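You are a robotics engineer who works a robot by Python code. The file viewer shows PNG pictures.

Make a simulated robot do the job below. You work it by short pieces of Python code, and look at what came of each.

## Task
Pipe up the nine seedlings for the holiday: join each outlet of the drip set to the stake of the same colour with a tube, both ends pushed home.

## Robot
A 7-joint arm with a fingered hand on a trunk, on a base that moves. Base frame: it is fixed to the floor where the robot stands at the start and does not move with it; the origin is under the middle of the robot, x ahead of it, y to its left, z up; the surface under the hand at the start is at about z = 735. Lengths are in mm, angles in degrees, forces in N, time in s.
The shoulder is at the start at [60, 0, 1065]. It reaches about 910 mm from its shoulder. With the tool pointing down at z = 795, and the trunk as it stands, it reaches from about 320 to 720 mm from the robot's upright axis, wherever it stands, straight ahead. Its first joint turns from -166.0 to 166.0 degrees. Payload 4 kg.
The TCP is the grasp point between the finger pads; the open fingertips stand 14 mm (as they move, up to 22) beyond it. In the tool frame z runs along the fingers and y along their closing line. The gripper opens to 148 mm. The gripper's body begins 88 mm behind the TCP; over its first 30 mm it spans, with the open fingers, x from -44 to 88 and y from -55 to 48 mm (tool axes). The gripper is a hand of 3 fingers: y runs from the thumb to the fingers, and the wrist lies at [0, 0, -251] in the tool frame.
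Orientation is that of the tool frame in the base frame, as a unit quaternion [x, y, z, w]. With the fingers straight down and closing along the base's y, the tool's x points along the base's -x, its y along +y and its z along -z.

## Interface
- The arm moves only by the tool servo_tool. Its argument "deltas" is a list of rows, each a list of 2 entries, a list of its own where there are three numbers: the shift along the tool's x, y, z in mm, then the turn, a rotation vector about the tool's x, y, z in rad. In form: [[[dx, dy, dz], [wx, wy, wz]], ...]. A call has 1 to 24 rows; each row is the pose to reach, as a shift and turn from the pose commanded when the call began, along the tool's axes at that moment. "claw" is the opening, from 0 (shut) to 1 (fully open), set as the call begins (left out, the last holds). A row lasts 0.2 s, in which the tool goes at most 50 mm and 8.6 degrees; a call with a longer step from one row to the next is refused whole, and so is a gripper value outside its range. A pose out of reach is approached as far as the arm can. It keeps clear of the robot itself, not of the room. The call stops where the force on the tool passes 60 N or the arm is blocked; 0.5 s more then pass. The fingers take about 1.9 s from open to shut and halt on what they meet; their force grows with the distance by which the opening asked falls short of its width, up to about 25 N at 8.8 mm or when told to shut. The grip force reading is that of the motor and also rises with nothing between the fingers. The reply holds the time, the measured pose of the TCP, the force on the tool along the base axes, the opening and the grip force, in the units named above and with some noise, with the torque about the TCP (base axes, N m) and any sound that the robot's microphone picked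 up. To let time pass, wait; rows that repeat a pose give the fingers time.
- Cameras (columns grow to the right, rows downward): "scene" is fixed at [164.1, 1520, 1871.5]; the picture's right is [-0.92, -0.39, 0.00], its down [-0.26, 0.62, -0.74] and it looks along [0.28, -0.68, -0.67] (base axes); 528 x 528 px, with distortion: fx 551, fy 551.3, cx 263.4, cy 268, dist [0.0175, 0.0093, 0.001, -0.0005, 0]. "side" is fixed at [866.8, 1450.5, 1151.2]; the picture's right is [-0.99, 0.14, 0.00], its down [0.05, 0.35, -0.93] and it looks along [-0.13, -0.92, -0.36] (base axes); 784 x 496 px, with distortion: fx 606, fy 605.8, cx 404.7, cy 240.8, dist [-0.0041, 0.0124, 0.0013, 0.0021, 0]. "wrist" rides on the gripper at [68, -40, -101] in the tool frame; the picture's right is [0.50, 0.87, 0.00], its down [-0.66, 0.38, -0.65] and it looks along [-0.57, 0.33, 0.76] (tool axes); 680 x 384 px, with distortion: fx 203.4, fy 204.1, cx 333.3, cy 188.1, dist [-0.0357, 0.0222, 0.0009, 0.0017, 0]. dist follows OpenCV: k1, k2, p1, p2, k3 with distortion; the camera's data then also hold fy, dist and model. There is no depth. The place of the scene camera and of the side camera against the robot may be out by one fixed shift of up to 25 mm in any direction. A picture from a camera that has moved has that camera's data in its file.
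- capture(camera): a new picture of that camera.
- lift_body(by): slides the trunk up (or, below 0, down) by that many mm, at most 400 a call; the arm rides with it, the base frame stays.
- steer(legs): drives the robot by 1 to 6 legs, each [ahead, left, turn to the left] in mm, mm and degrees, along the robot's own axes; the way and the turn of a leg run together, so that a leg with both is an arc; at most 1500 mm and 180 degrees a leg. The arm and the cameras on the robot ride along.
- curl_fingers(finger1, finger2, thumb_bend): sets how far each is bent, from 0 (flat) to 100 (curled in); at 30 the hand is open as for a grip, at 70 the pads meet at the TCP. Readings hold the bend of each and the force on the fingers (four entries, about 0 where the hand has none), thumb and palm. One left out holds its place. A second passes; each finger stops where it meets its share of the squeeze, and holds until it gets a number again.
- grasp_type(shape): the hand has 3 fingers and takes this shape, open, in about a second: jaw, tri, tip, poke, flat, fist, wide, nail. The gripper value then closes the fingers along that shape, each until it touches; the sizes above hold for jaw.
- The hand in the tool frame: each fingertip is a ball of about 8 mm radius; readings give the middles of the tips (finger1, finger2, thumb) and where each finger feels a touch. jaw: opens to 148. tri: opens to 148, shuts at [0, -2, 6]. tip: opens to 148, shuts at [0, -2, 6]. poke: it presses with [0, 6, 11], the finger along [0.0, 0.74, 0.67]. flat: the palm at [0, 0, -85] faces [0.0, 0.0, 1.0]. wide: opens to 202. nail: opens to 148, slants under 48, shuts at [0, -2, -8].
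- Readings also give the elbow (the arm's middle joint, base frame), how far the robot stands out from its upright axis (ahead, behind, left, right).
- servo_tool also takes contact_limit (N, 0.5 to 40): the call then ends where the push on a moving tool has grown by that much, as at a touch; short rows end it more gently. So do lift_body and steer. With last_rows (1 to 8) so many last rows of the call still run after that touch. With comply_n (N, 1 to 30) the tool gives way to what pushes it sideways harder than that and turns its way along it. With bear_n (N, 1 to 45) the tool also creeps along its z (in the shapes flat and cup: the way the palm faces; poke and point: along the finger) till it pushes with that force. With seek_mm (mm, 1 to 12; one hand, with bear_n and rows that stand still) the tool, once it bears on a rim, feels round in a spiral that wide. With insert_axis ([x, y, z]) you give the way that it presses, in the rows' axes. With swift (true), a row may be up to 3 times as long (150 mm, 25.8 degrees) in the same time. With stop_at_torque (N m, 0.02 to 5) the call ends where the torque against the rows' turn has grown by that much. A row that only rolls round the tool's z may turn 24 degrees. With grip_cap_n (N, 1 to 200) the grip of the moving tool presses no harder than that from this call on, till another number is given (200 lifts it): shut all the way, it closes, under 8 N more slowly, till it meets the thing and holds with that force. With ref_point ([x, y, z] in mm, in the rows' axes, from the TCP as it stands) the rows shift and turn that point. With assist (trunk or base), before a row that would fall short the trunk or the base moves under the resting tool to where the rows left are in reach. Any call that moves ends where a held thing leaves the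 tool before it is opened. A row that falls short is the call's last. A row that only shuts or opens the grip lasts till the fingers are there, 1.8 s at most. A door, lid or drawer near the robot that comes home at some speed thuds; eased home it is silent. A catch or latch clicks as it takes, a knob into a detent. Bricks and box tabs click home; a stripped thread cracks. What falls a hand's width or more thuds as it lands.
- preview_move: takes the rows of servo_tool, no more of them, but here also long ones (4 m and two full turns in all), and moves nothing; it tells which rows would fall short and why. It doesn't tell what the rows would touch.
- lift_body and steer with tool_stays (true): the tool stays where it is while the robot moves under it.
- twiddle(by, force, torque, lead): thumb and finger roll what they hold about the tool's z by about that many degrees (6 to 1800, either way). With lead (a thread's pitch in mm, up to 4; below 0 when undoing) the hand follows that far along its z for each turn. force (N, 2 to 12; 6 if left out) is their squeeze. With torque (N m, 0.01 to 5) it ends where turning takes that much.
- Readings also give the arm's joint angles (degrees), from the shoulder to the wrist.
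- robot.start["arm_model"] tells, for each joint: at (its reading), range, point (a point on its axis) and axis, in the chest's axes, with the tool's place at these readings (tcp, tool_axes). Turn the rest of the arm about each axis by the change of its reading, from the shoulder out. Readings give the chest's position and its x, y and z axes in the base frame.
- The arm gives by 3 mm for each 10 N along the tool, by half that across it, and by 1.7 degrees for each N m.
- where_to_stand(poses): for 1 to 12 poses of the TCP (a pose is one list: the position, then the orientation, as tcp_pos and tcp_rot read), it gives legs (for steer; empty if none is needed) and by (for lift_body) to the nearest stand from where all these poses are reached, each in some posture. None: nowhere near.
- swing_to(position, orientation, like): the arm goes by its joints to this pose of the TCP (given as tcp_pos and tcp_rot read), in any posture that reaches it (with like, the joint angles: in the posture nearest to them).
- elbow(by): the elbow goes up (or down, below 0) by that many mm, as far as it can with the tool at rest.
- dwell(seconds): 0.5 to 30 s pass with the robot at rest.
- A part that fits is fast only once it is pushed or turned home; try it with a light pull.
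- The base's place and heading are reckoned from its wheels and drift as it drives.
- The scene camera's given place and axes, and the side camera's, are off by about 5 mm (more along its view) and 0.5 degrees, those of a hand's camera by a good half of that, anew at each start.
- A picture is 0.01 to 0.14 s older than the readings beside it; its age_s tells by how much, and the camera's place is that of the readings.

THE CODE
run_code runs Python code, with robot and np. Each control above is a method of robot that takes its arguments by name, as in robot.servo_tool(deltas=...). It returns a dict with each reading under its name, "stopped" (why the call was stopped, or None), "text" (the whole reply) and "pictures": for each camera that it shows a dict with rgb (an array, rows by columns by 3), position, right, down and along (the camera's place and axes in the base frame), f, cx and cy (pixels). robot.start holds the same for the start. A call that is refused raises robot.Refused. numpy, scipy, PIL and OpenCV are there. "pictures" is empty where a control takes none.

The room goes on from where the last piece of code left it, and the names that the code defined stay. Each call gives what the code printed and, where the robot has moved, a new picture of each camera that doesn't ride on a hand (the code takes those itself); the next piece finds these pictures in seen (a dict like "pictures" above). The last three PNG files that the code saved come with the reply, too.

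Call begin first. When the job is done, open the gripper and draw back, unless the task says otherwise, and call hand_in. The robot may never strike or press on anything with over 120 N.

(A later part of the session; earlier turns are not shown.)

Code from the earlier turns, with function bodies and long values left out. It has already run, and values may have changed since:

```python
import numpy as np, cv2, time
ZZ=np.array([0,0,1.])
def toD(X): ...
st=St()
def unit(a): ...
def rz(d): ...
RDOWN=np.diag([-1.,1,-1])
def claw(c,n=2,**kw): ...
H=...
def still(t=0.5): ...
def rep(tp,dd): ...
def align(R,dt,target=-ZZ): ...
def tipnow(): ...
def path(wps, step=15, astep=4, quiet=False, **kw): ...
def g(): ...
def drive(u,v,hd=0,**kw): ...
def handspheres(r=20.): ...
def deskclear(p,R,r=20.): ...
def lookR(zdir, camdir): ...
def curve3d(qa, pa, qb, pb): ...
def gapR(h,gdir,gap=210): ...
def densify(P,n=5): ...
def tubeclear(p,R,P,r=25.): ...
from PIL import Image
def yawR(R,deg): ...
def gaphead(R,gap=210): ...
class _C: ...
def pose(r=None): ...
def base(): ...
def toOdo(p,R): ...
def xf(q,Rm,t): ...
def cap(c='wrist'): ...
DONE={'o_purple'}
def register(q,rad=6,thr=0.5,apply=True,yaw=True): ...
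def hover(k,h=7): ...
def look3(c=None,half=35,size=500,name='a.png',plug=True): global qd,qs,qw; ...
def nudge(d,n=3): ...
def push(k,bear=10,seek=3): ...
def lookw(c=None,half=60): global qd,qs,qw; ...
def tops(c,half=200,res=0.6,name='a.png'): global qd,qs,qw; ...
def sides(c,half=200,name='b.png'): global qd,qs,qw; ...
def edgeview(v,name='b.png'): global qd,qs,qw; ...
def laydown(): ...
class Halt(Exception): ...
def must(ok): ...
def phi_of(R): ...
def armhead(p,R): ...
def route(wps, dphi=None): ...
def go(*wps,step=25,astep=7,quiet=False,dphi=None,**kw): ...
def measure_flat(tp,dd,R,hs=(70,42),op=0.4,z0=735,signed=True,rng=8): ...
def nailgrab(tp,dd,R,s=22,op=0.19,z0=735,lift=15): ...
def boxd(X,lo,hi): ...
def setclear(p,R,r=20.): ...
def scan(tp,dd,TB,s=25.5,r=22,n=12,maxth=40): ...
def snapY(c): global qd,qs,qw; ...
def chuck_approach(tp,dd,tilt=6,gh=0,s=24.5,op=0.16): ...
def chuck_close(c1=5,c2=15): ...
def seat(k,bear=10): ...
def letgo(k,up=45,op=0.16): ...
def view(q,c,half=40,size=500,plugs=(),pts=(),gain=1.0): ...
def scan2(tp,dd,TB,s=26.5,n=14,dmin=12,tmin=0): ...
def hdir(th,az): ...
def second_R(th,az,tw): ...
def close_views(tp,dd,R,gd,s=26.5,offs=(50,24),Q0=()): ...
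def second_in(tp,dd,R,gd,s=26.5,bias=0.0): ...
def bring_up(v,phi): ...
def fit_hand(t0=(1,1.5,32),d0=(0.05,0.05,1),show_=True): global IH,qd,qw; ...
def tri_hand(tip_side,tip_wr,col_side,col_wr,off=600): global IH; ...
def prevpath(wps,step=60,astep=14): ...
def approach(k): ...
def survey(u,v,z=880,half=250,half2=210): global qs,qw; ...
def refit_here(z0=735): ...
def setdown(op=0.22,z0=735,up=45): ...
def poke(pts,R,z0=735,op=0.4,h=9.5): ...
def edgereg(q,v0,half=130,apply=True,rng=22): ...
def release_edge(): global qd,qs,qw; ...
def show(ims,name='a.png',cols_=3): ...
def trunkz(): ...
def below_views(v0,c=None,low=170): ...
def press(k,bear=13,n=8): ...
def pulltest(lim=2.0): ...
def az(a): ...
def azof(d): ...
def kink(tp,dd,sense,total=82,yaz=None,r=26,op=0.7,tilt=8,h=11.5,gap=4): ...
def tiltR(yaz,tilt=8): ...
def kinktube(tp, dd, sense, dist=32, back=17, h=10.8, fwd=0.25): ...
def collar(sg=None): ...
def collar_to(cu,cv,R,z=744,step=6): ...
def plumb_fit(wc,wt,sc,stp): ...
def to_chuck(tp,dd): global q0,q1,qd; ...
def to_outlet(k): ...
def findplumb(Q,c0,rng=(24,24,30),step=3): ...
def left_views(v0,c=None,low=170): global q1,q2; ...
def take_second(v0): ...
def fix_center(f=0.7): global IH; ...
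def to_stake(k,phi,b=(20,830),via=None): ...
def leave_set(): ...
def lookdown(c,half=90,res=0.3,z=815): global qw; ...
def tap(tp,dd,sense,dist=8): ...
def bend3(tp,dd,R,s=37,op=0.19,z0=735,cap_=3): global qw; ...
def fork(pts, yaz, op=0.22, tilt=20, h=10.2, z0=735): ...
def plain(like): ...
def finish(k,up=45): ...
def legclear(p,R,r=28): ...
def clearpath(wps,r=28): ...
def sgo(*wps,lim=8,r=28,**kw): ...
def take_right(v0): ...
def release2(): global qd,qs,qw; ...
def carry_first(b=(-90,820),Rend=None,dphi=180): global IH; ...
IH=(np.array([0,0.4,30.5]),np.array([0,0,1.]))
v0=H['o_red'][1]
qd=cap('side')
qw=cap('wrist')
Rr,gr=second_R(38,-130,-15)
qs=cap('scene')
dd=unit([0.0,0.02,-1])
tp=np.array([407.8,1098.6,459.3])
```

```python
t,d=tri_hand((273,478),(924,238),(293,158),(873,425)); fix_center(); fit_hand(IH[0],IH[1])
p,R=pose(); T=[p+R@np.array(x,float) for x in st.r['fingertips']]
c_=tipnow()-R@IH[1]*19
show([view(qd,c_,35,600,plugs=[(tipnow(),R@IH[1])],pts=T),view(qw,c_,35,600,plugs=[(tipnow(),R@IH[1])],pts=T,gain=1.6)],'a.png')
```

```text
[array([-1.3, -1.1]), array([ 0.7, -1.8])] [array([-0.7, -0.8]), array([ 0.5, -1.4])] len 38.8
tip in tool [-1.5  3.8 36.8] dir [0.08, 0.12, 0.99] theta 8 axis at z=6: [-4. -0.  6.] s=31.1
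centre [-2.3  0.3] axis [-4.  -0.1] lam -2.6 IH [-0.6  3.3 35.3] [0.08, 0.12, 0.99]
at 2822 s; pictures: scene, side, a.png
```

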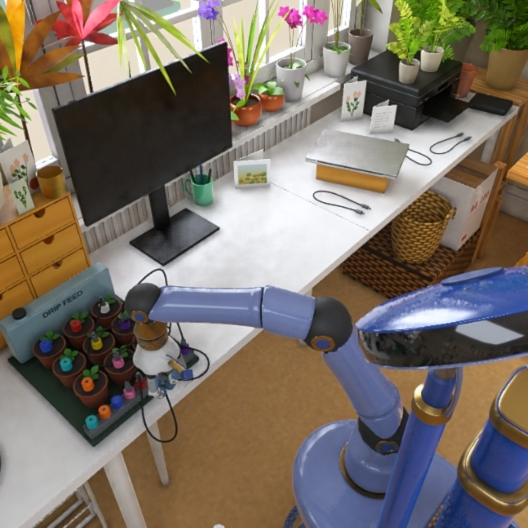

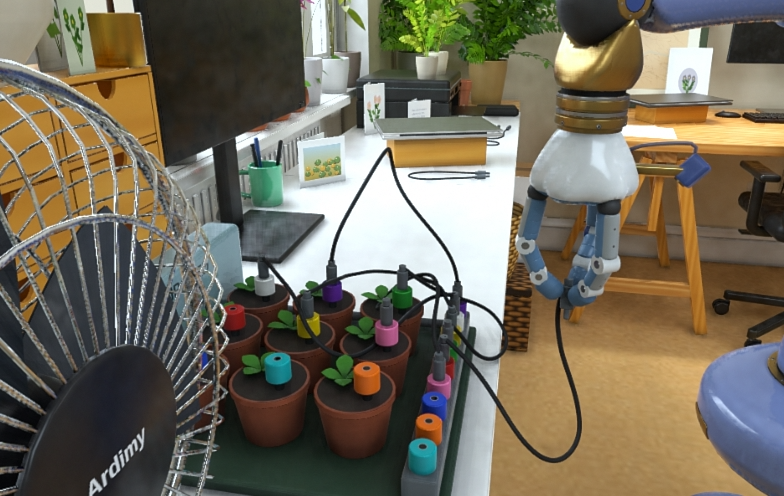

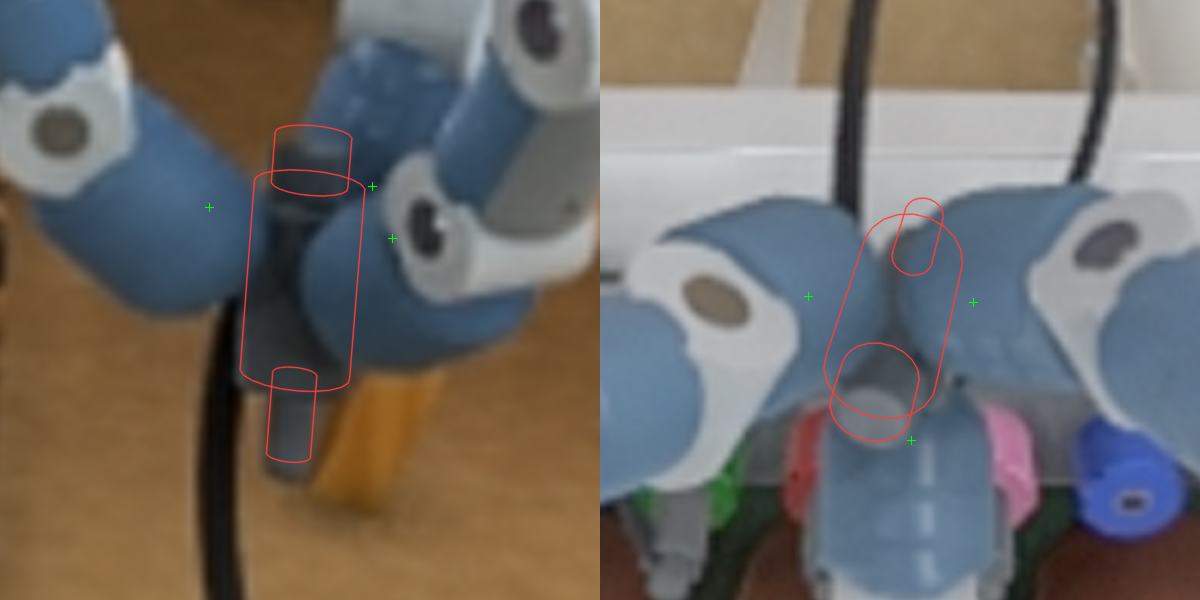

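```python
drive(-30,850,tool_stays=True); k='s_red'; to_stake(k,50,b=(45,885)); print('elbow',toD(st.r['elbow']),st.r['joint angles'])
```

```text
base [-33.  847.3   1. ] t 2824.7 p [ 288.4 1112.5  902.3] F [ 0.3  0.1 -0.8] w 10.1 10.1 J [-45, 1, -1, 99, 0, 80, -18] ['touch: [[3.8, 2.8, 6.7], [-9.0, 5.0, 4.3], [-0.4, -6.2, 4.4]]']
w 10.1 [[9.0, 3.7, 4.1], [-11.5, 7.7, 4.8], [0.1, -11.3, 5.7]] [8.0, 9.9] 7.9
base [ 42.6 888.8   1. ] t 2833.2 p [ 450.2 1093.2 1093.4] F [ 0.9 -0.3 -0.3] w 10.1 10.5 J [-37, 12, -5, 88, -4, 87, -6] ['touch: [[3.5, 2.3, 5.8], [-7.8, 5.2, 5.1], [-1.3, -5.7, 4.0]]']
t 2838.6 p [ 641.  1117.8  941.3] F [ 0.4 -0.9 -0.2] w 10.1 10.2 J [-28, 50, -6, 52, -2, 83, -15] ['touch: [[4.0, 2.8, 6.3], [-8.4, 5.1, 5.6], [0.1, -6.9, 3.8]]']
reg [('s_red', [1.0, -6.8]), ('s_blue', [2.8, -6.8])]
shift [ 1.9 -6.8] yaw -0.10 n 2
w 10.1 [[9.0, 3.7, 4.1], [-11.5, 7.7, 4.8], [0.1, -11.3, 5.7]] [7.8, 10.2] 8.1
elbow [ 336.4 1021.8 1227.5] [-27.4, 50.5, -5.5, 52.3, -2.2, 82.8, -14.7]
at 2840 s; pictures: scene, side, a.png
```

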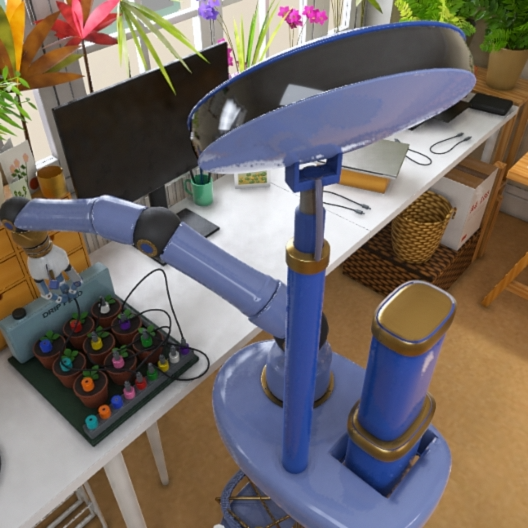

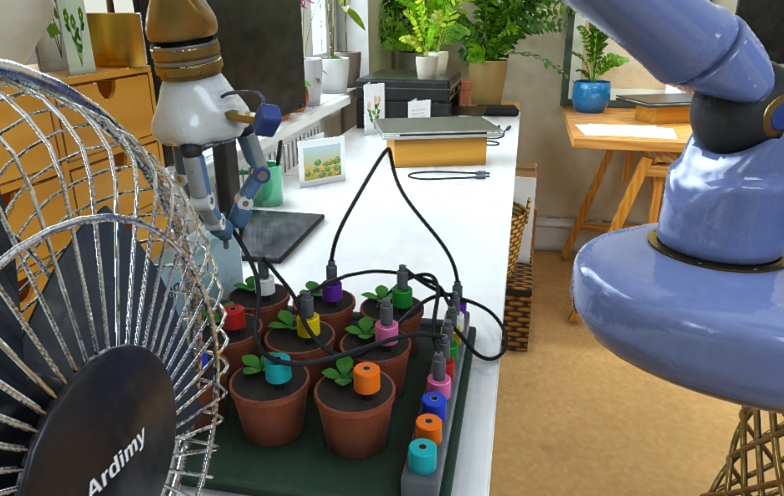

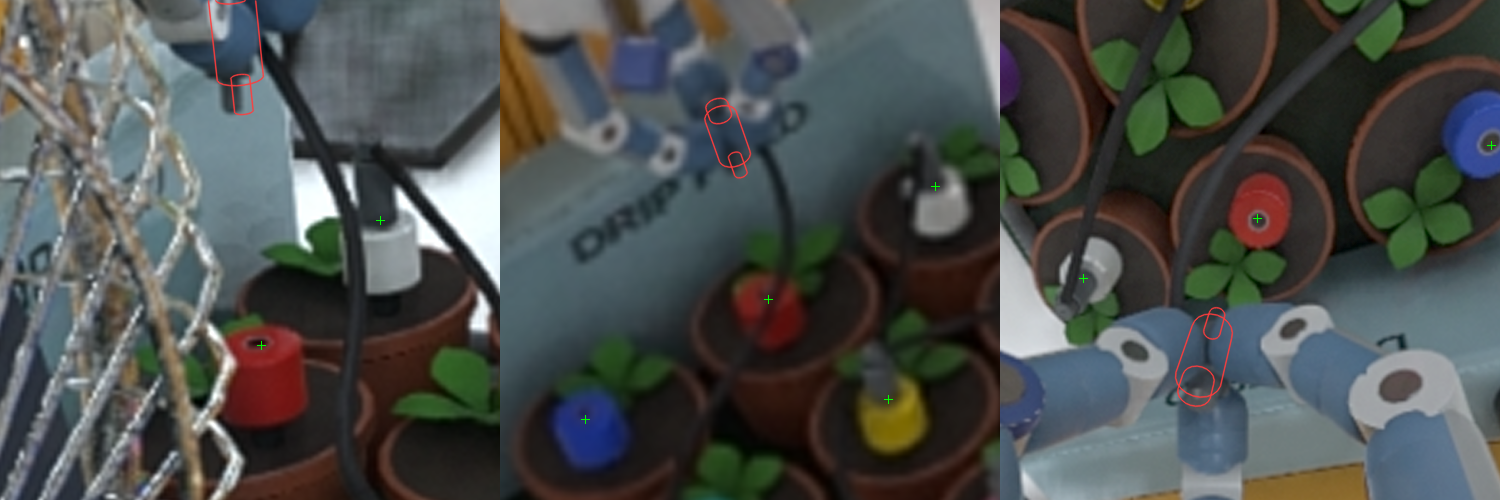

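```python
Image.fromarray(qw['rgb']).resize((1360,768),Image.LANCZOS).save('a.png')
c_=np.array([530,1150,840.]); show([view(qd,c_,170,700),view(qs,c_,170,700,gain=1.5)],'b.png')
```

```text
at 2840 s; pictures: a.png, b.png
```

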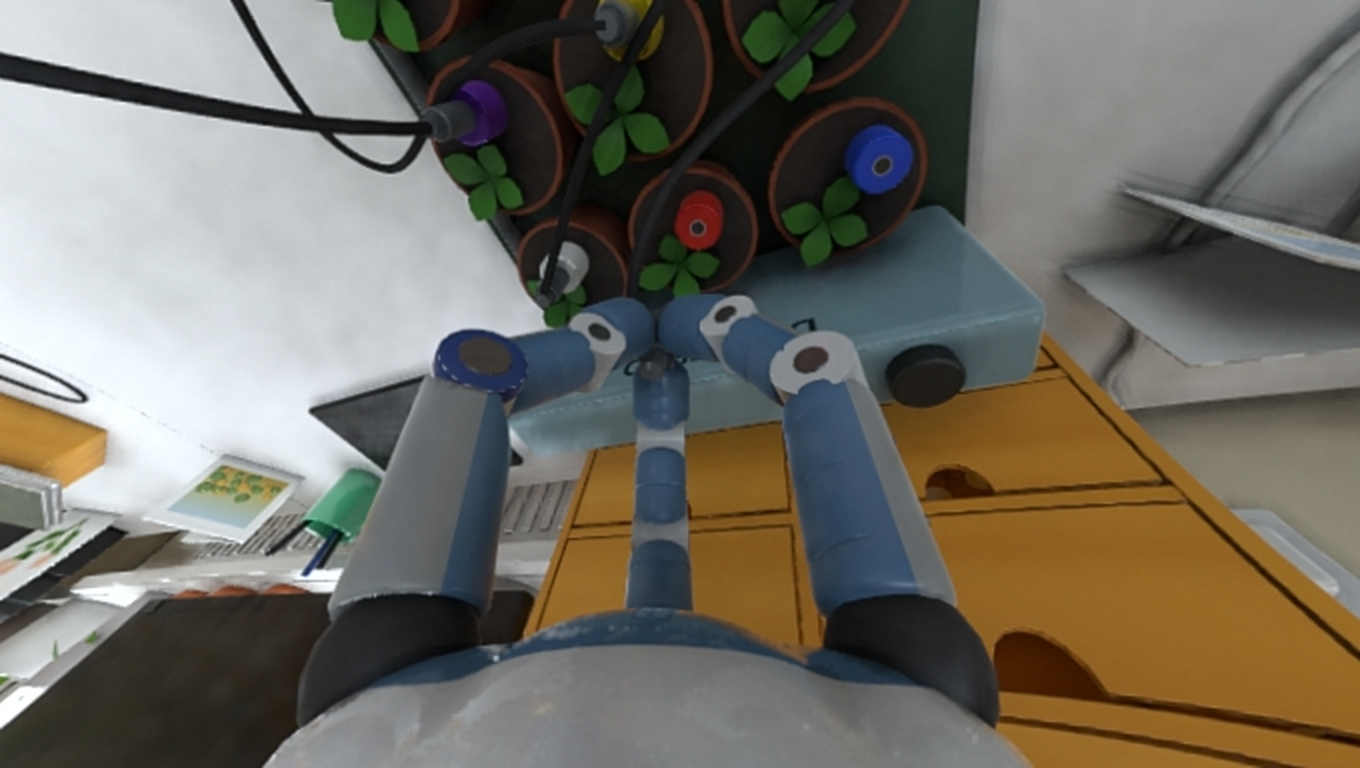

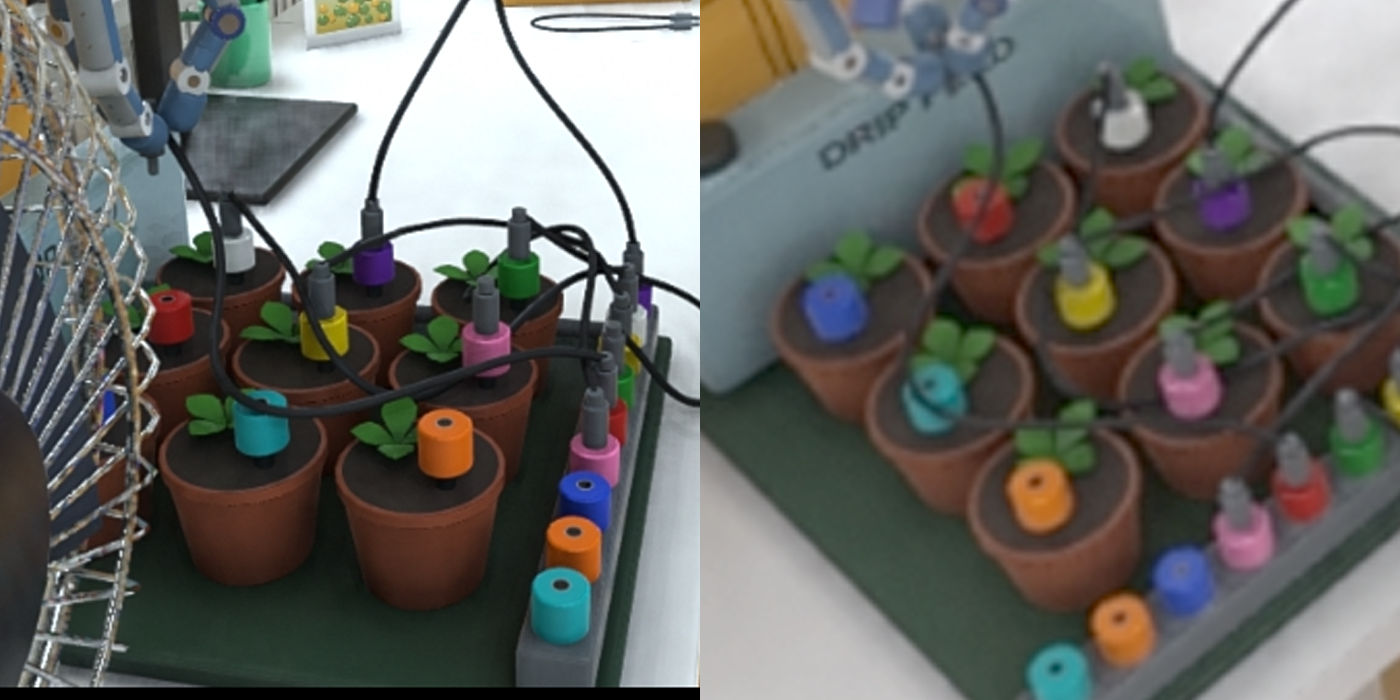

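```python
p,R9=pose()
go(((600,1100,1040),R9),((545,1010,1095),R9),step=12,quiet=True); still(1.0); g()
qs=cap('scene');qd=cap('side');qw=cap('wrist')
c_=np.array([510,1080,930.]); show([view(qd,c_,190,700),view(qs,c_,190,700,gain=1.5)],'b.png')
```

```text
w 10.1 [[9.0, 3.7, 4.1], [-11.5, 7.7, 4.8], [0.1, -11.3, 5.7]] [7.9, 10.1] 8.1
at 2845 s; pictures: scene, side, b.png
```

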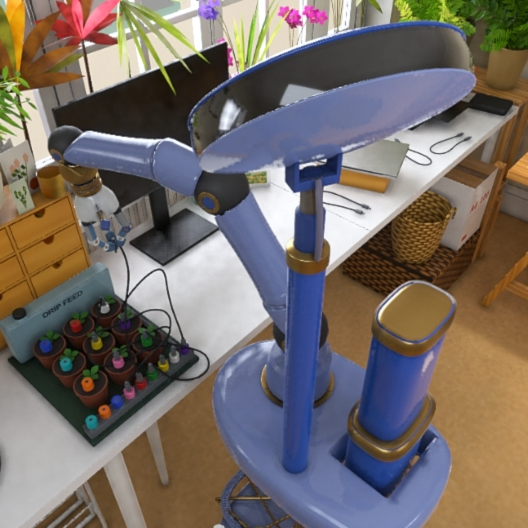

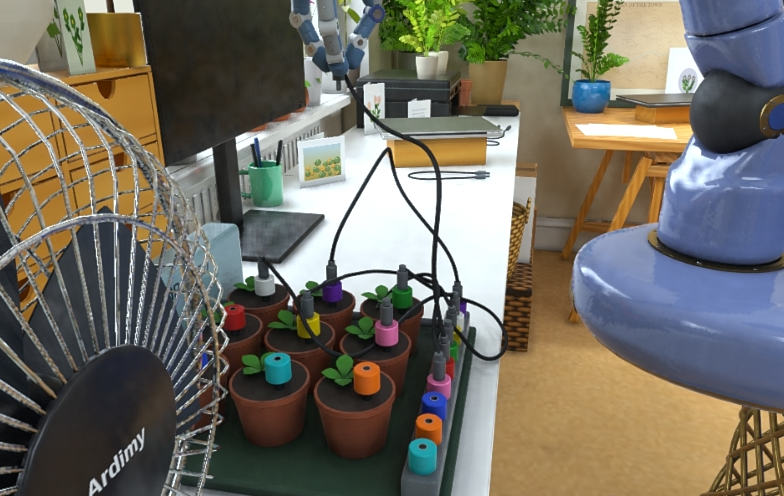

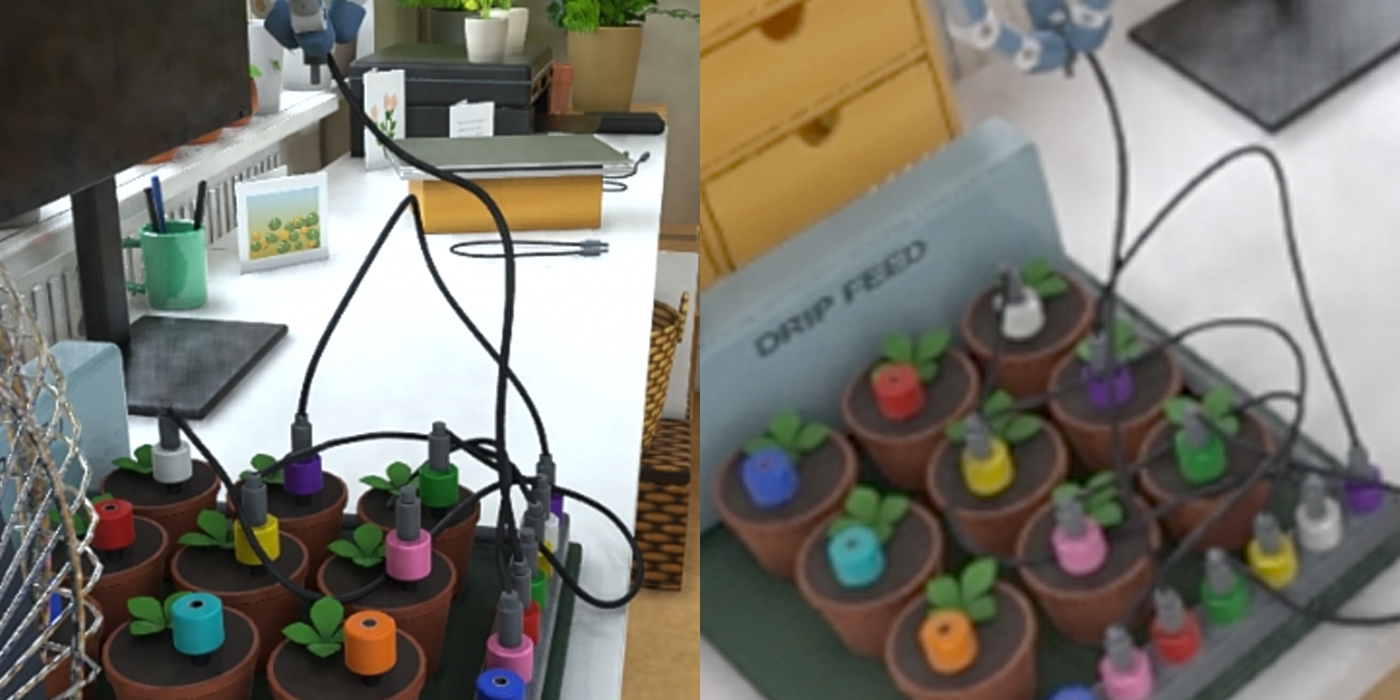

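```python
ims=[]
for ph in (0,-50):
    R9=align(RDOWN@rz(ph),IH[1]); go(((520,1070,1095),R9),step=12,astep=5,quiet=True); still(1.0); g()
    qs=cap('scene');qd=cap('side')
    c_=np.array([510,1080,930.]); ims+=[view(qd,c_,190,450),view(qs,c_,190,450,gain=1.5)]
show(ims,'b.png')
```

```text
w 10.1 [[9.0, 3.7, 4.1], [-11.5, 7.7, 4.8], [0.1, -11.3, 5.7]] [8.0, 10.1] 8.0
w 10.1 [[8.9, 2.9, 5.0], [-11.5, 7.7, 4.8], [0.1, -11.3, 5.7]] [8.1, 10.1] 8.2
at 2853 s; pictures: scene, side, b.png
```

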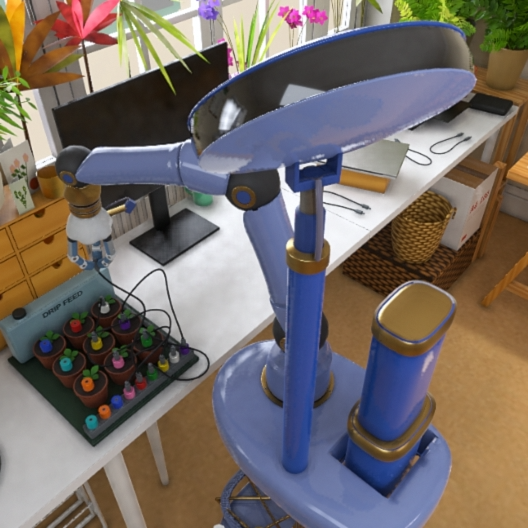

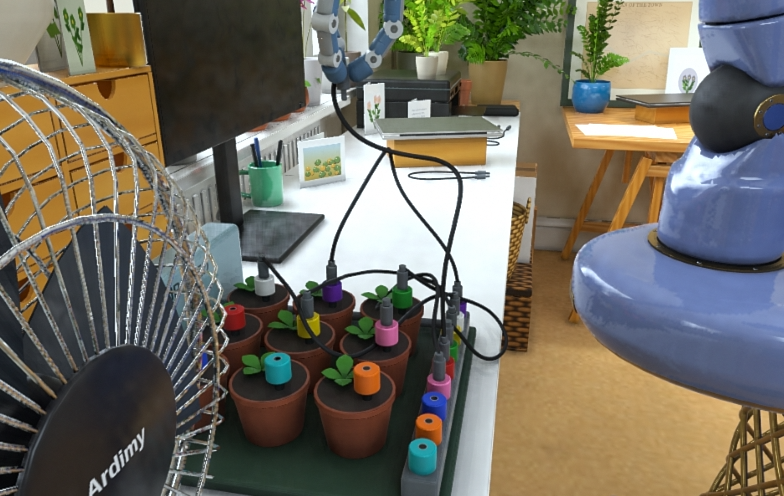

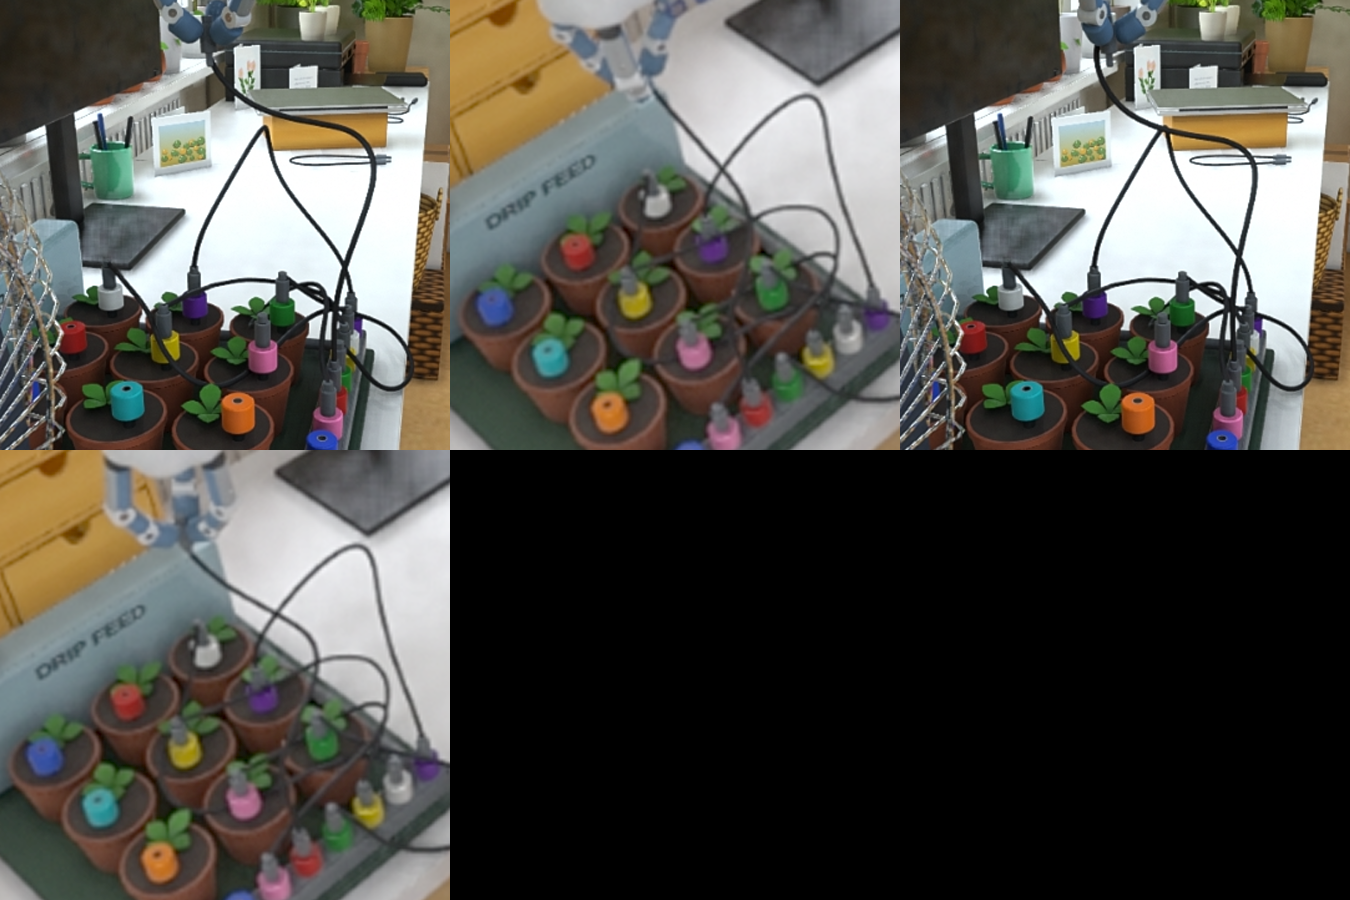

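```python
R9=align(RDOWN@rz(-80),IH[1]); ims=[]
for pt in [(540,1130,1075),(600,1135,1000)]:
    go((pt,R9),step=10,astep=5,quiet=True); still(1.0); g(); print(st.r['joint angles'])
    qs=cap('scene');qd=cap('side')
    c_=np.array([510,1080,930.]); ims+=[view(qd,c_,190,450),view(qs,c_,190,450,gain=1.5)]
Image.fromarray(np.vstack([np.hstack(ims[:2]),np.hstack(ims[2:])])).save('b.png')
```

```text
w 10.1 [[8.9, 2.9, 5.0], [-11.5, 7.7, 4.8], [0.1, -11.3, 5.7]] [8.1, 10.3] 8.3
[-21.1, 18.0, 11.1, 82.9, -5.1, 71.0, -136.4]
w 10.1 [[8.9, 2.9, 5.0], [-11.5, 7.7, 4.8], [0.1, -11.3, 5.7]] [8.1, 10.2] 8.1
[-19.6, 29.8, 10.5, 78.9, -6.9, 63.3, -138.1]
at 2860 s; pictures: scene, side, b.png
```

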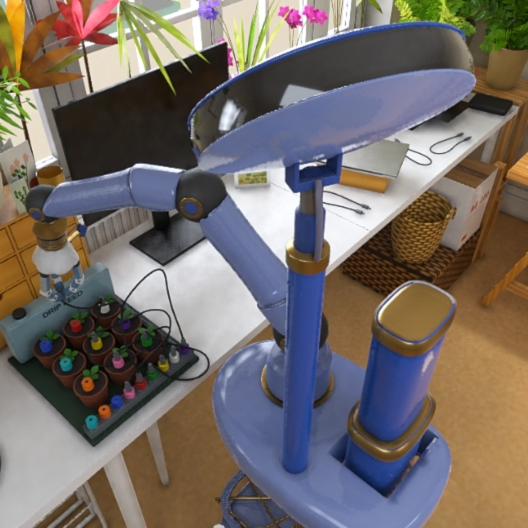

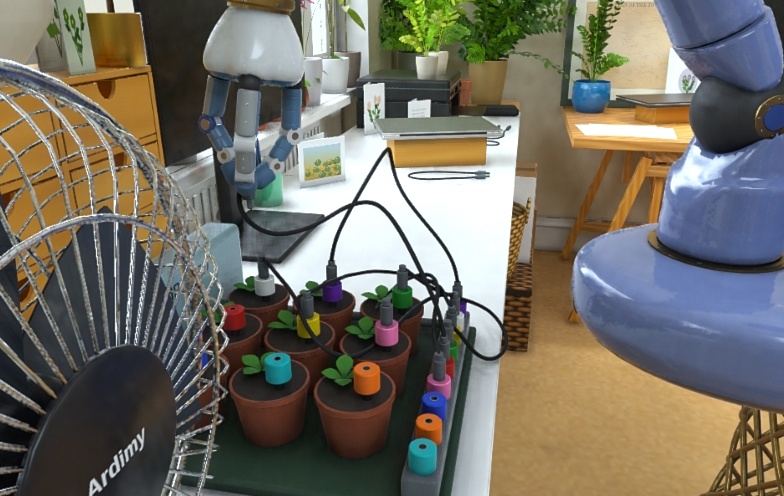

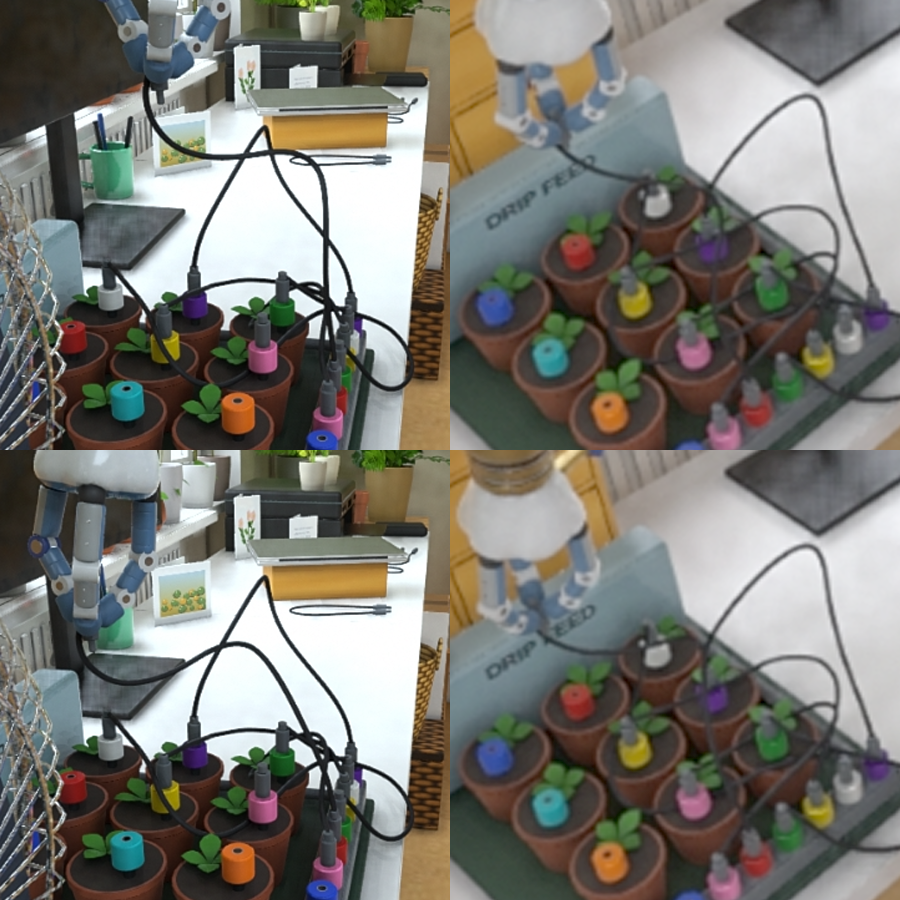

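```python
ims=[]
for pt,ph in [((625,1125,965),-55),((635,1120,945),-10)]:
    R9=align(RDOWN@rz(ph),IH[1]); go((pt,R9),step=8,astep=4,quiet=True); still(1.0); g()
    qs=cap('scene');qd=cap('side');qw=cap('wrist')
    c_=np.array([540,1080,900.]); ims+=[np.hstack([view(qd,c_,170,450),view(qs,c_,170,450,gain=1.5),view(qw,H[k]+ZZ*30,100,450,gain=1.5)])]
Image.fromarray(np.vstack(ims)).save('b.png')
```

```text
w 10.1 [[8.9, 2.9, 5.0], [-11.5, 7.7, 4.8], [0.1, -11.3, 5.7]] [8.2, 10.3] 8.2
w 10.1 [[8.9, 2.9, 5.0], [-11.5, 7.7, 4.8], [0.1, -11.3, 5.7]] [8.1, 10.3] 8.0
at 2867 s; pictures: scene, side, b.png
```

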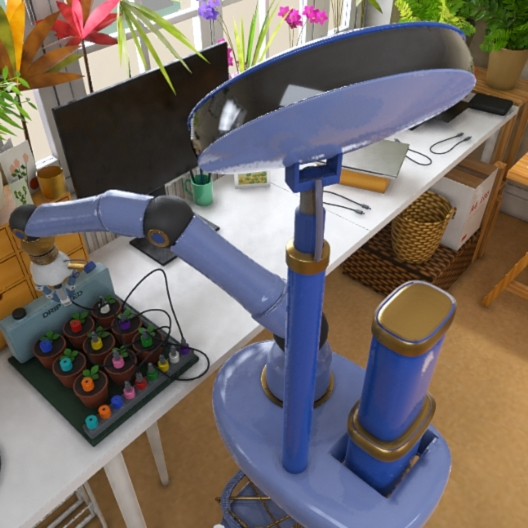

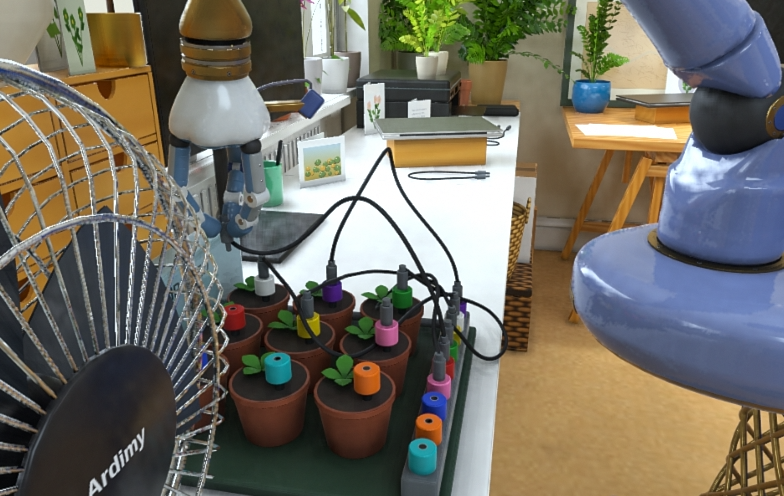

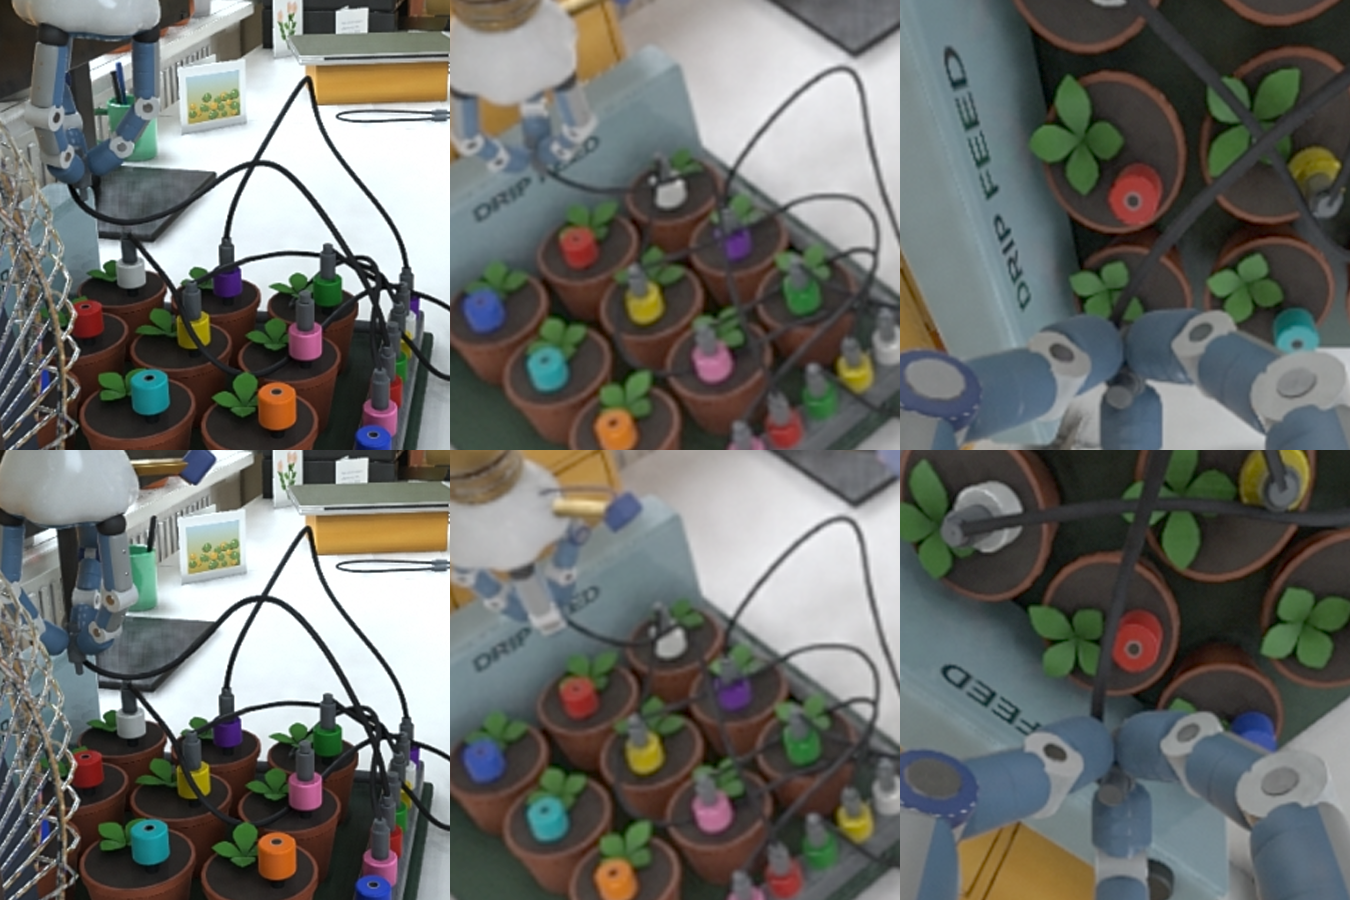

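```python
register(cap('wrist'),rad=6); approach(k)
```

```text
reg [('s_red', [-0.2, 0.0]), ('s_cyan', [1.2, 0.5])]
shift [0.4 0.2] yaw -0.09 n 2
reg [('s_red', [-1.2, -0.5]), ('s_cyan', [0.2, -0.2])]
shift [-0.6 -0.4] yaw -0.10 n 2
hover err [ 0.2  0.1 -0.3]
w 10.1 [[8.9, 2.9, 5.0], [-11.5, 7.7, 4.8], [0.1, -11.3, 5.7]] [8.1, 10.4] 7.9
at 2871 s; pictures: scene, side, a.png
```

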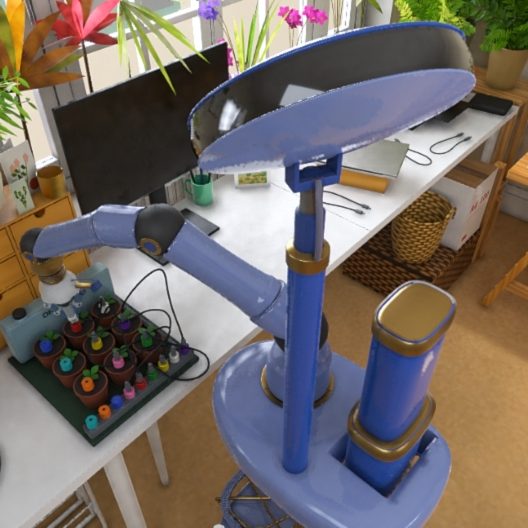

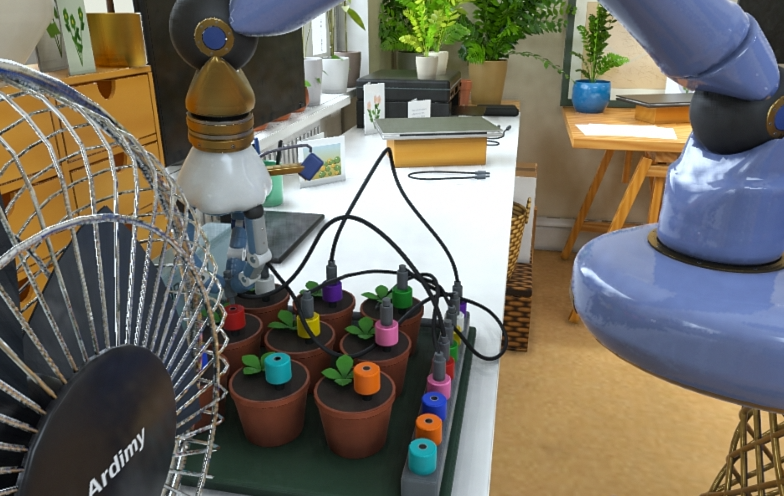

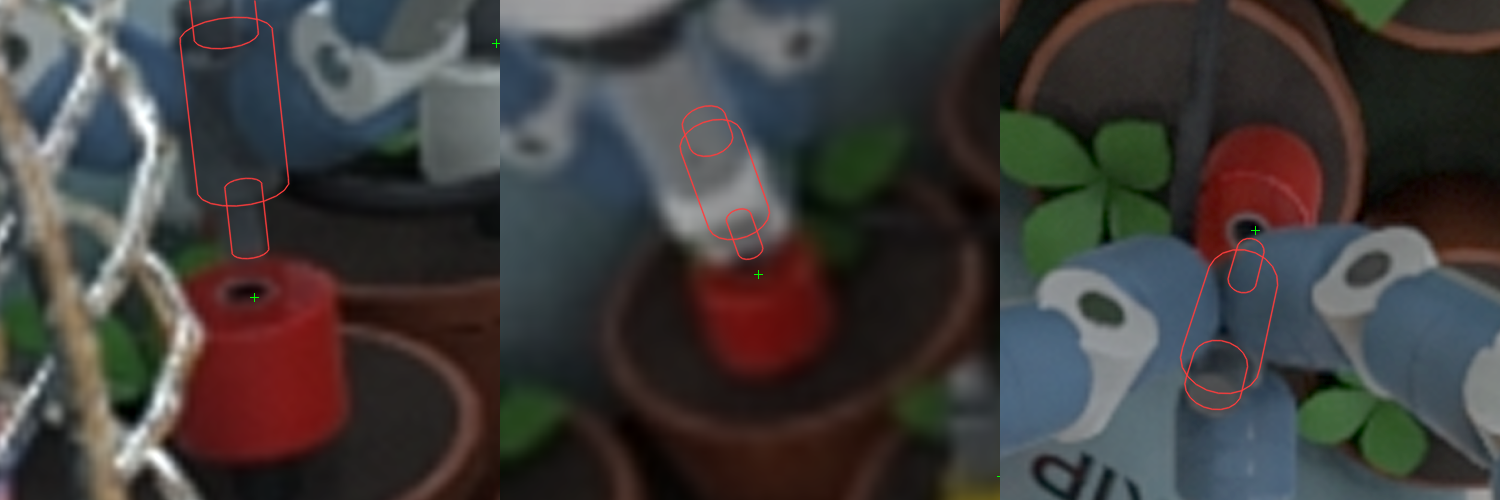

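```python
nudge((0.6,-0.4,0)); claw(0,n=3,grip_cap_n=14); g(); finish(k,up=60)
```

```text
nudged [0. 0. 0.]
w 10.7 [[8.9, 2.9, 5.0], [-11.5, 7.7, 4.8], [0.4, -10.4, 4.2]] [10.8, 12.6] 10.1
touch: tip rel [ 1.2  0.3 -4.1] stopped in row 14: the force on the tool changed by as much as was asked; the commanded pose now lies on the row's line, as far along as the tool got [-0.  -0.5 -0.9] None
w 10.7 [[9.0, 1.8, 4.9], [-11.5, 7.7, 4.8], [0.4, -10.4, 4.2]] [10.7, 11.9] 10.8
seek: tip rel [ 1.  -0.4 -8.4]
t 2892.4 p [ 640.  1115.   864.2] F [ 0.1 -0.6  6. ] w 11.3 14.1 J [-30, 47, -7, 73, -4, 57, -72] ['touch: [[3.9, 1.5, 6.5], [-7.5, 5.9, 5.4], [-2.2, -5.8, 4.3]]', 'the tool went since the first touch: [-0.3, -1.1, -3.2]']
w 11.3 [[8.7, 1.8, 2.8], [-9.9, 9.6, 5.2], [0.4, -10.4, 4.2]] [13.4, 13.6] 12.5
heard None
press: tip rel [ 1.1 -0.3 -8.7]
t 2894.2 p [ 640.1 1115.2  863.9] F [-2.9 -1.1 11.1] w 11.3 14.4 J [-30, 47, -7, 73, -4, 57, -71] ['touch: [[3.9, 2.4, 6.5], [-6.8, 6.3, 4.4], [-1.3, -4.4, 4.1]]']
w 11.3 [[8.9, 0.6, 3.0], [-9.9, 9.6, 5.2], [0.4, -10.4, 4.2]] [14.1, 13.8] 13.1
heard None
nudged [-0.4 -0.1 -0.2]
press: tip rel [  0.4  -0.7 -12.2]
t 2896.7 p [ 639.3 1114.7  860.4] F [-1.  -0.2 11.9] w 11.3 14.3 J [-30, 47, -7, 74, -4, 56, -71] ['touch: [[3.6, 0.6, 6.5], [-7.0, 6.5, 4.8], [-1.7, -5.2, 4.0]]', 'heard: snap']
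w 11.3 [[8.7, 0.1, 3.1], [-9.9, 9.6, 5.2], [-0.1, -10.1, 4.0]] [13.7, 15.5] 13.4
heard snap
pull [(860.4, 14.0), (860.5, 11.1), (860.7, 7.8), (860.7, 7.0), (860.8, 5.4), (860.7, 1.8), (860.7, 1.0), (860.9, -0.8), (861.0, -2.1)] None
at 2907 s; pictures: scene, side, a.png
```

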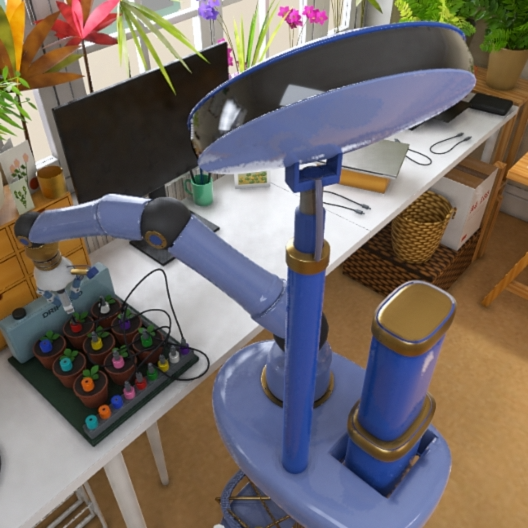

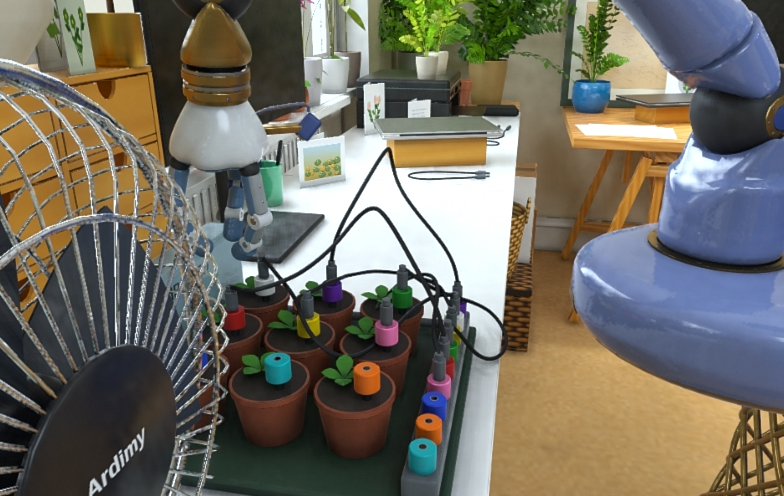

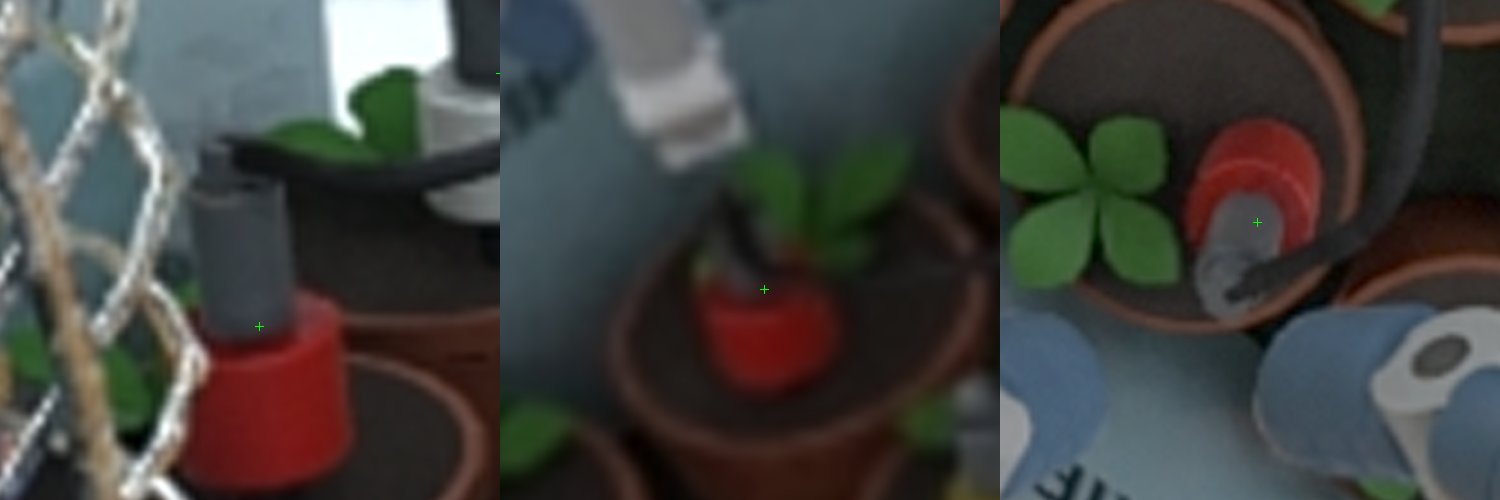

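```python
leave_set(); print(DONE, base(), pose()[0], st.r['joint angles'], trunkz())
```

```text
base [-35.6 880.2   1. ] t 2912.5 p [ 316.3  951.3 1070.7] F [-0.1 -0.   0.4] w 25.4 0.0 J [-22, -10, -9, 116, -2, 74, -75] []
{'s_white', 's_red', 's_green', 'o_yellow', 'o_pink', 's_pink', 'o_red', 'o_purple', 'o_white', 's_yellow', 's_purple', 'o_green'} (-35.30881684684283, 880.198497617648, 0.9679421832410586) [ 310.8  943.7 1040.4] [-21.8, -10.1, -9.5, 121.7, -1.7, 68.0, -76.0] 1037.5
at 2913 s; pictures: scene, side
```

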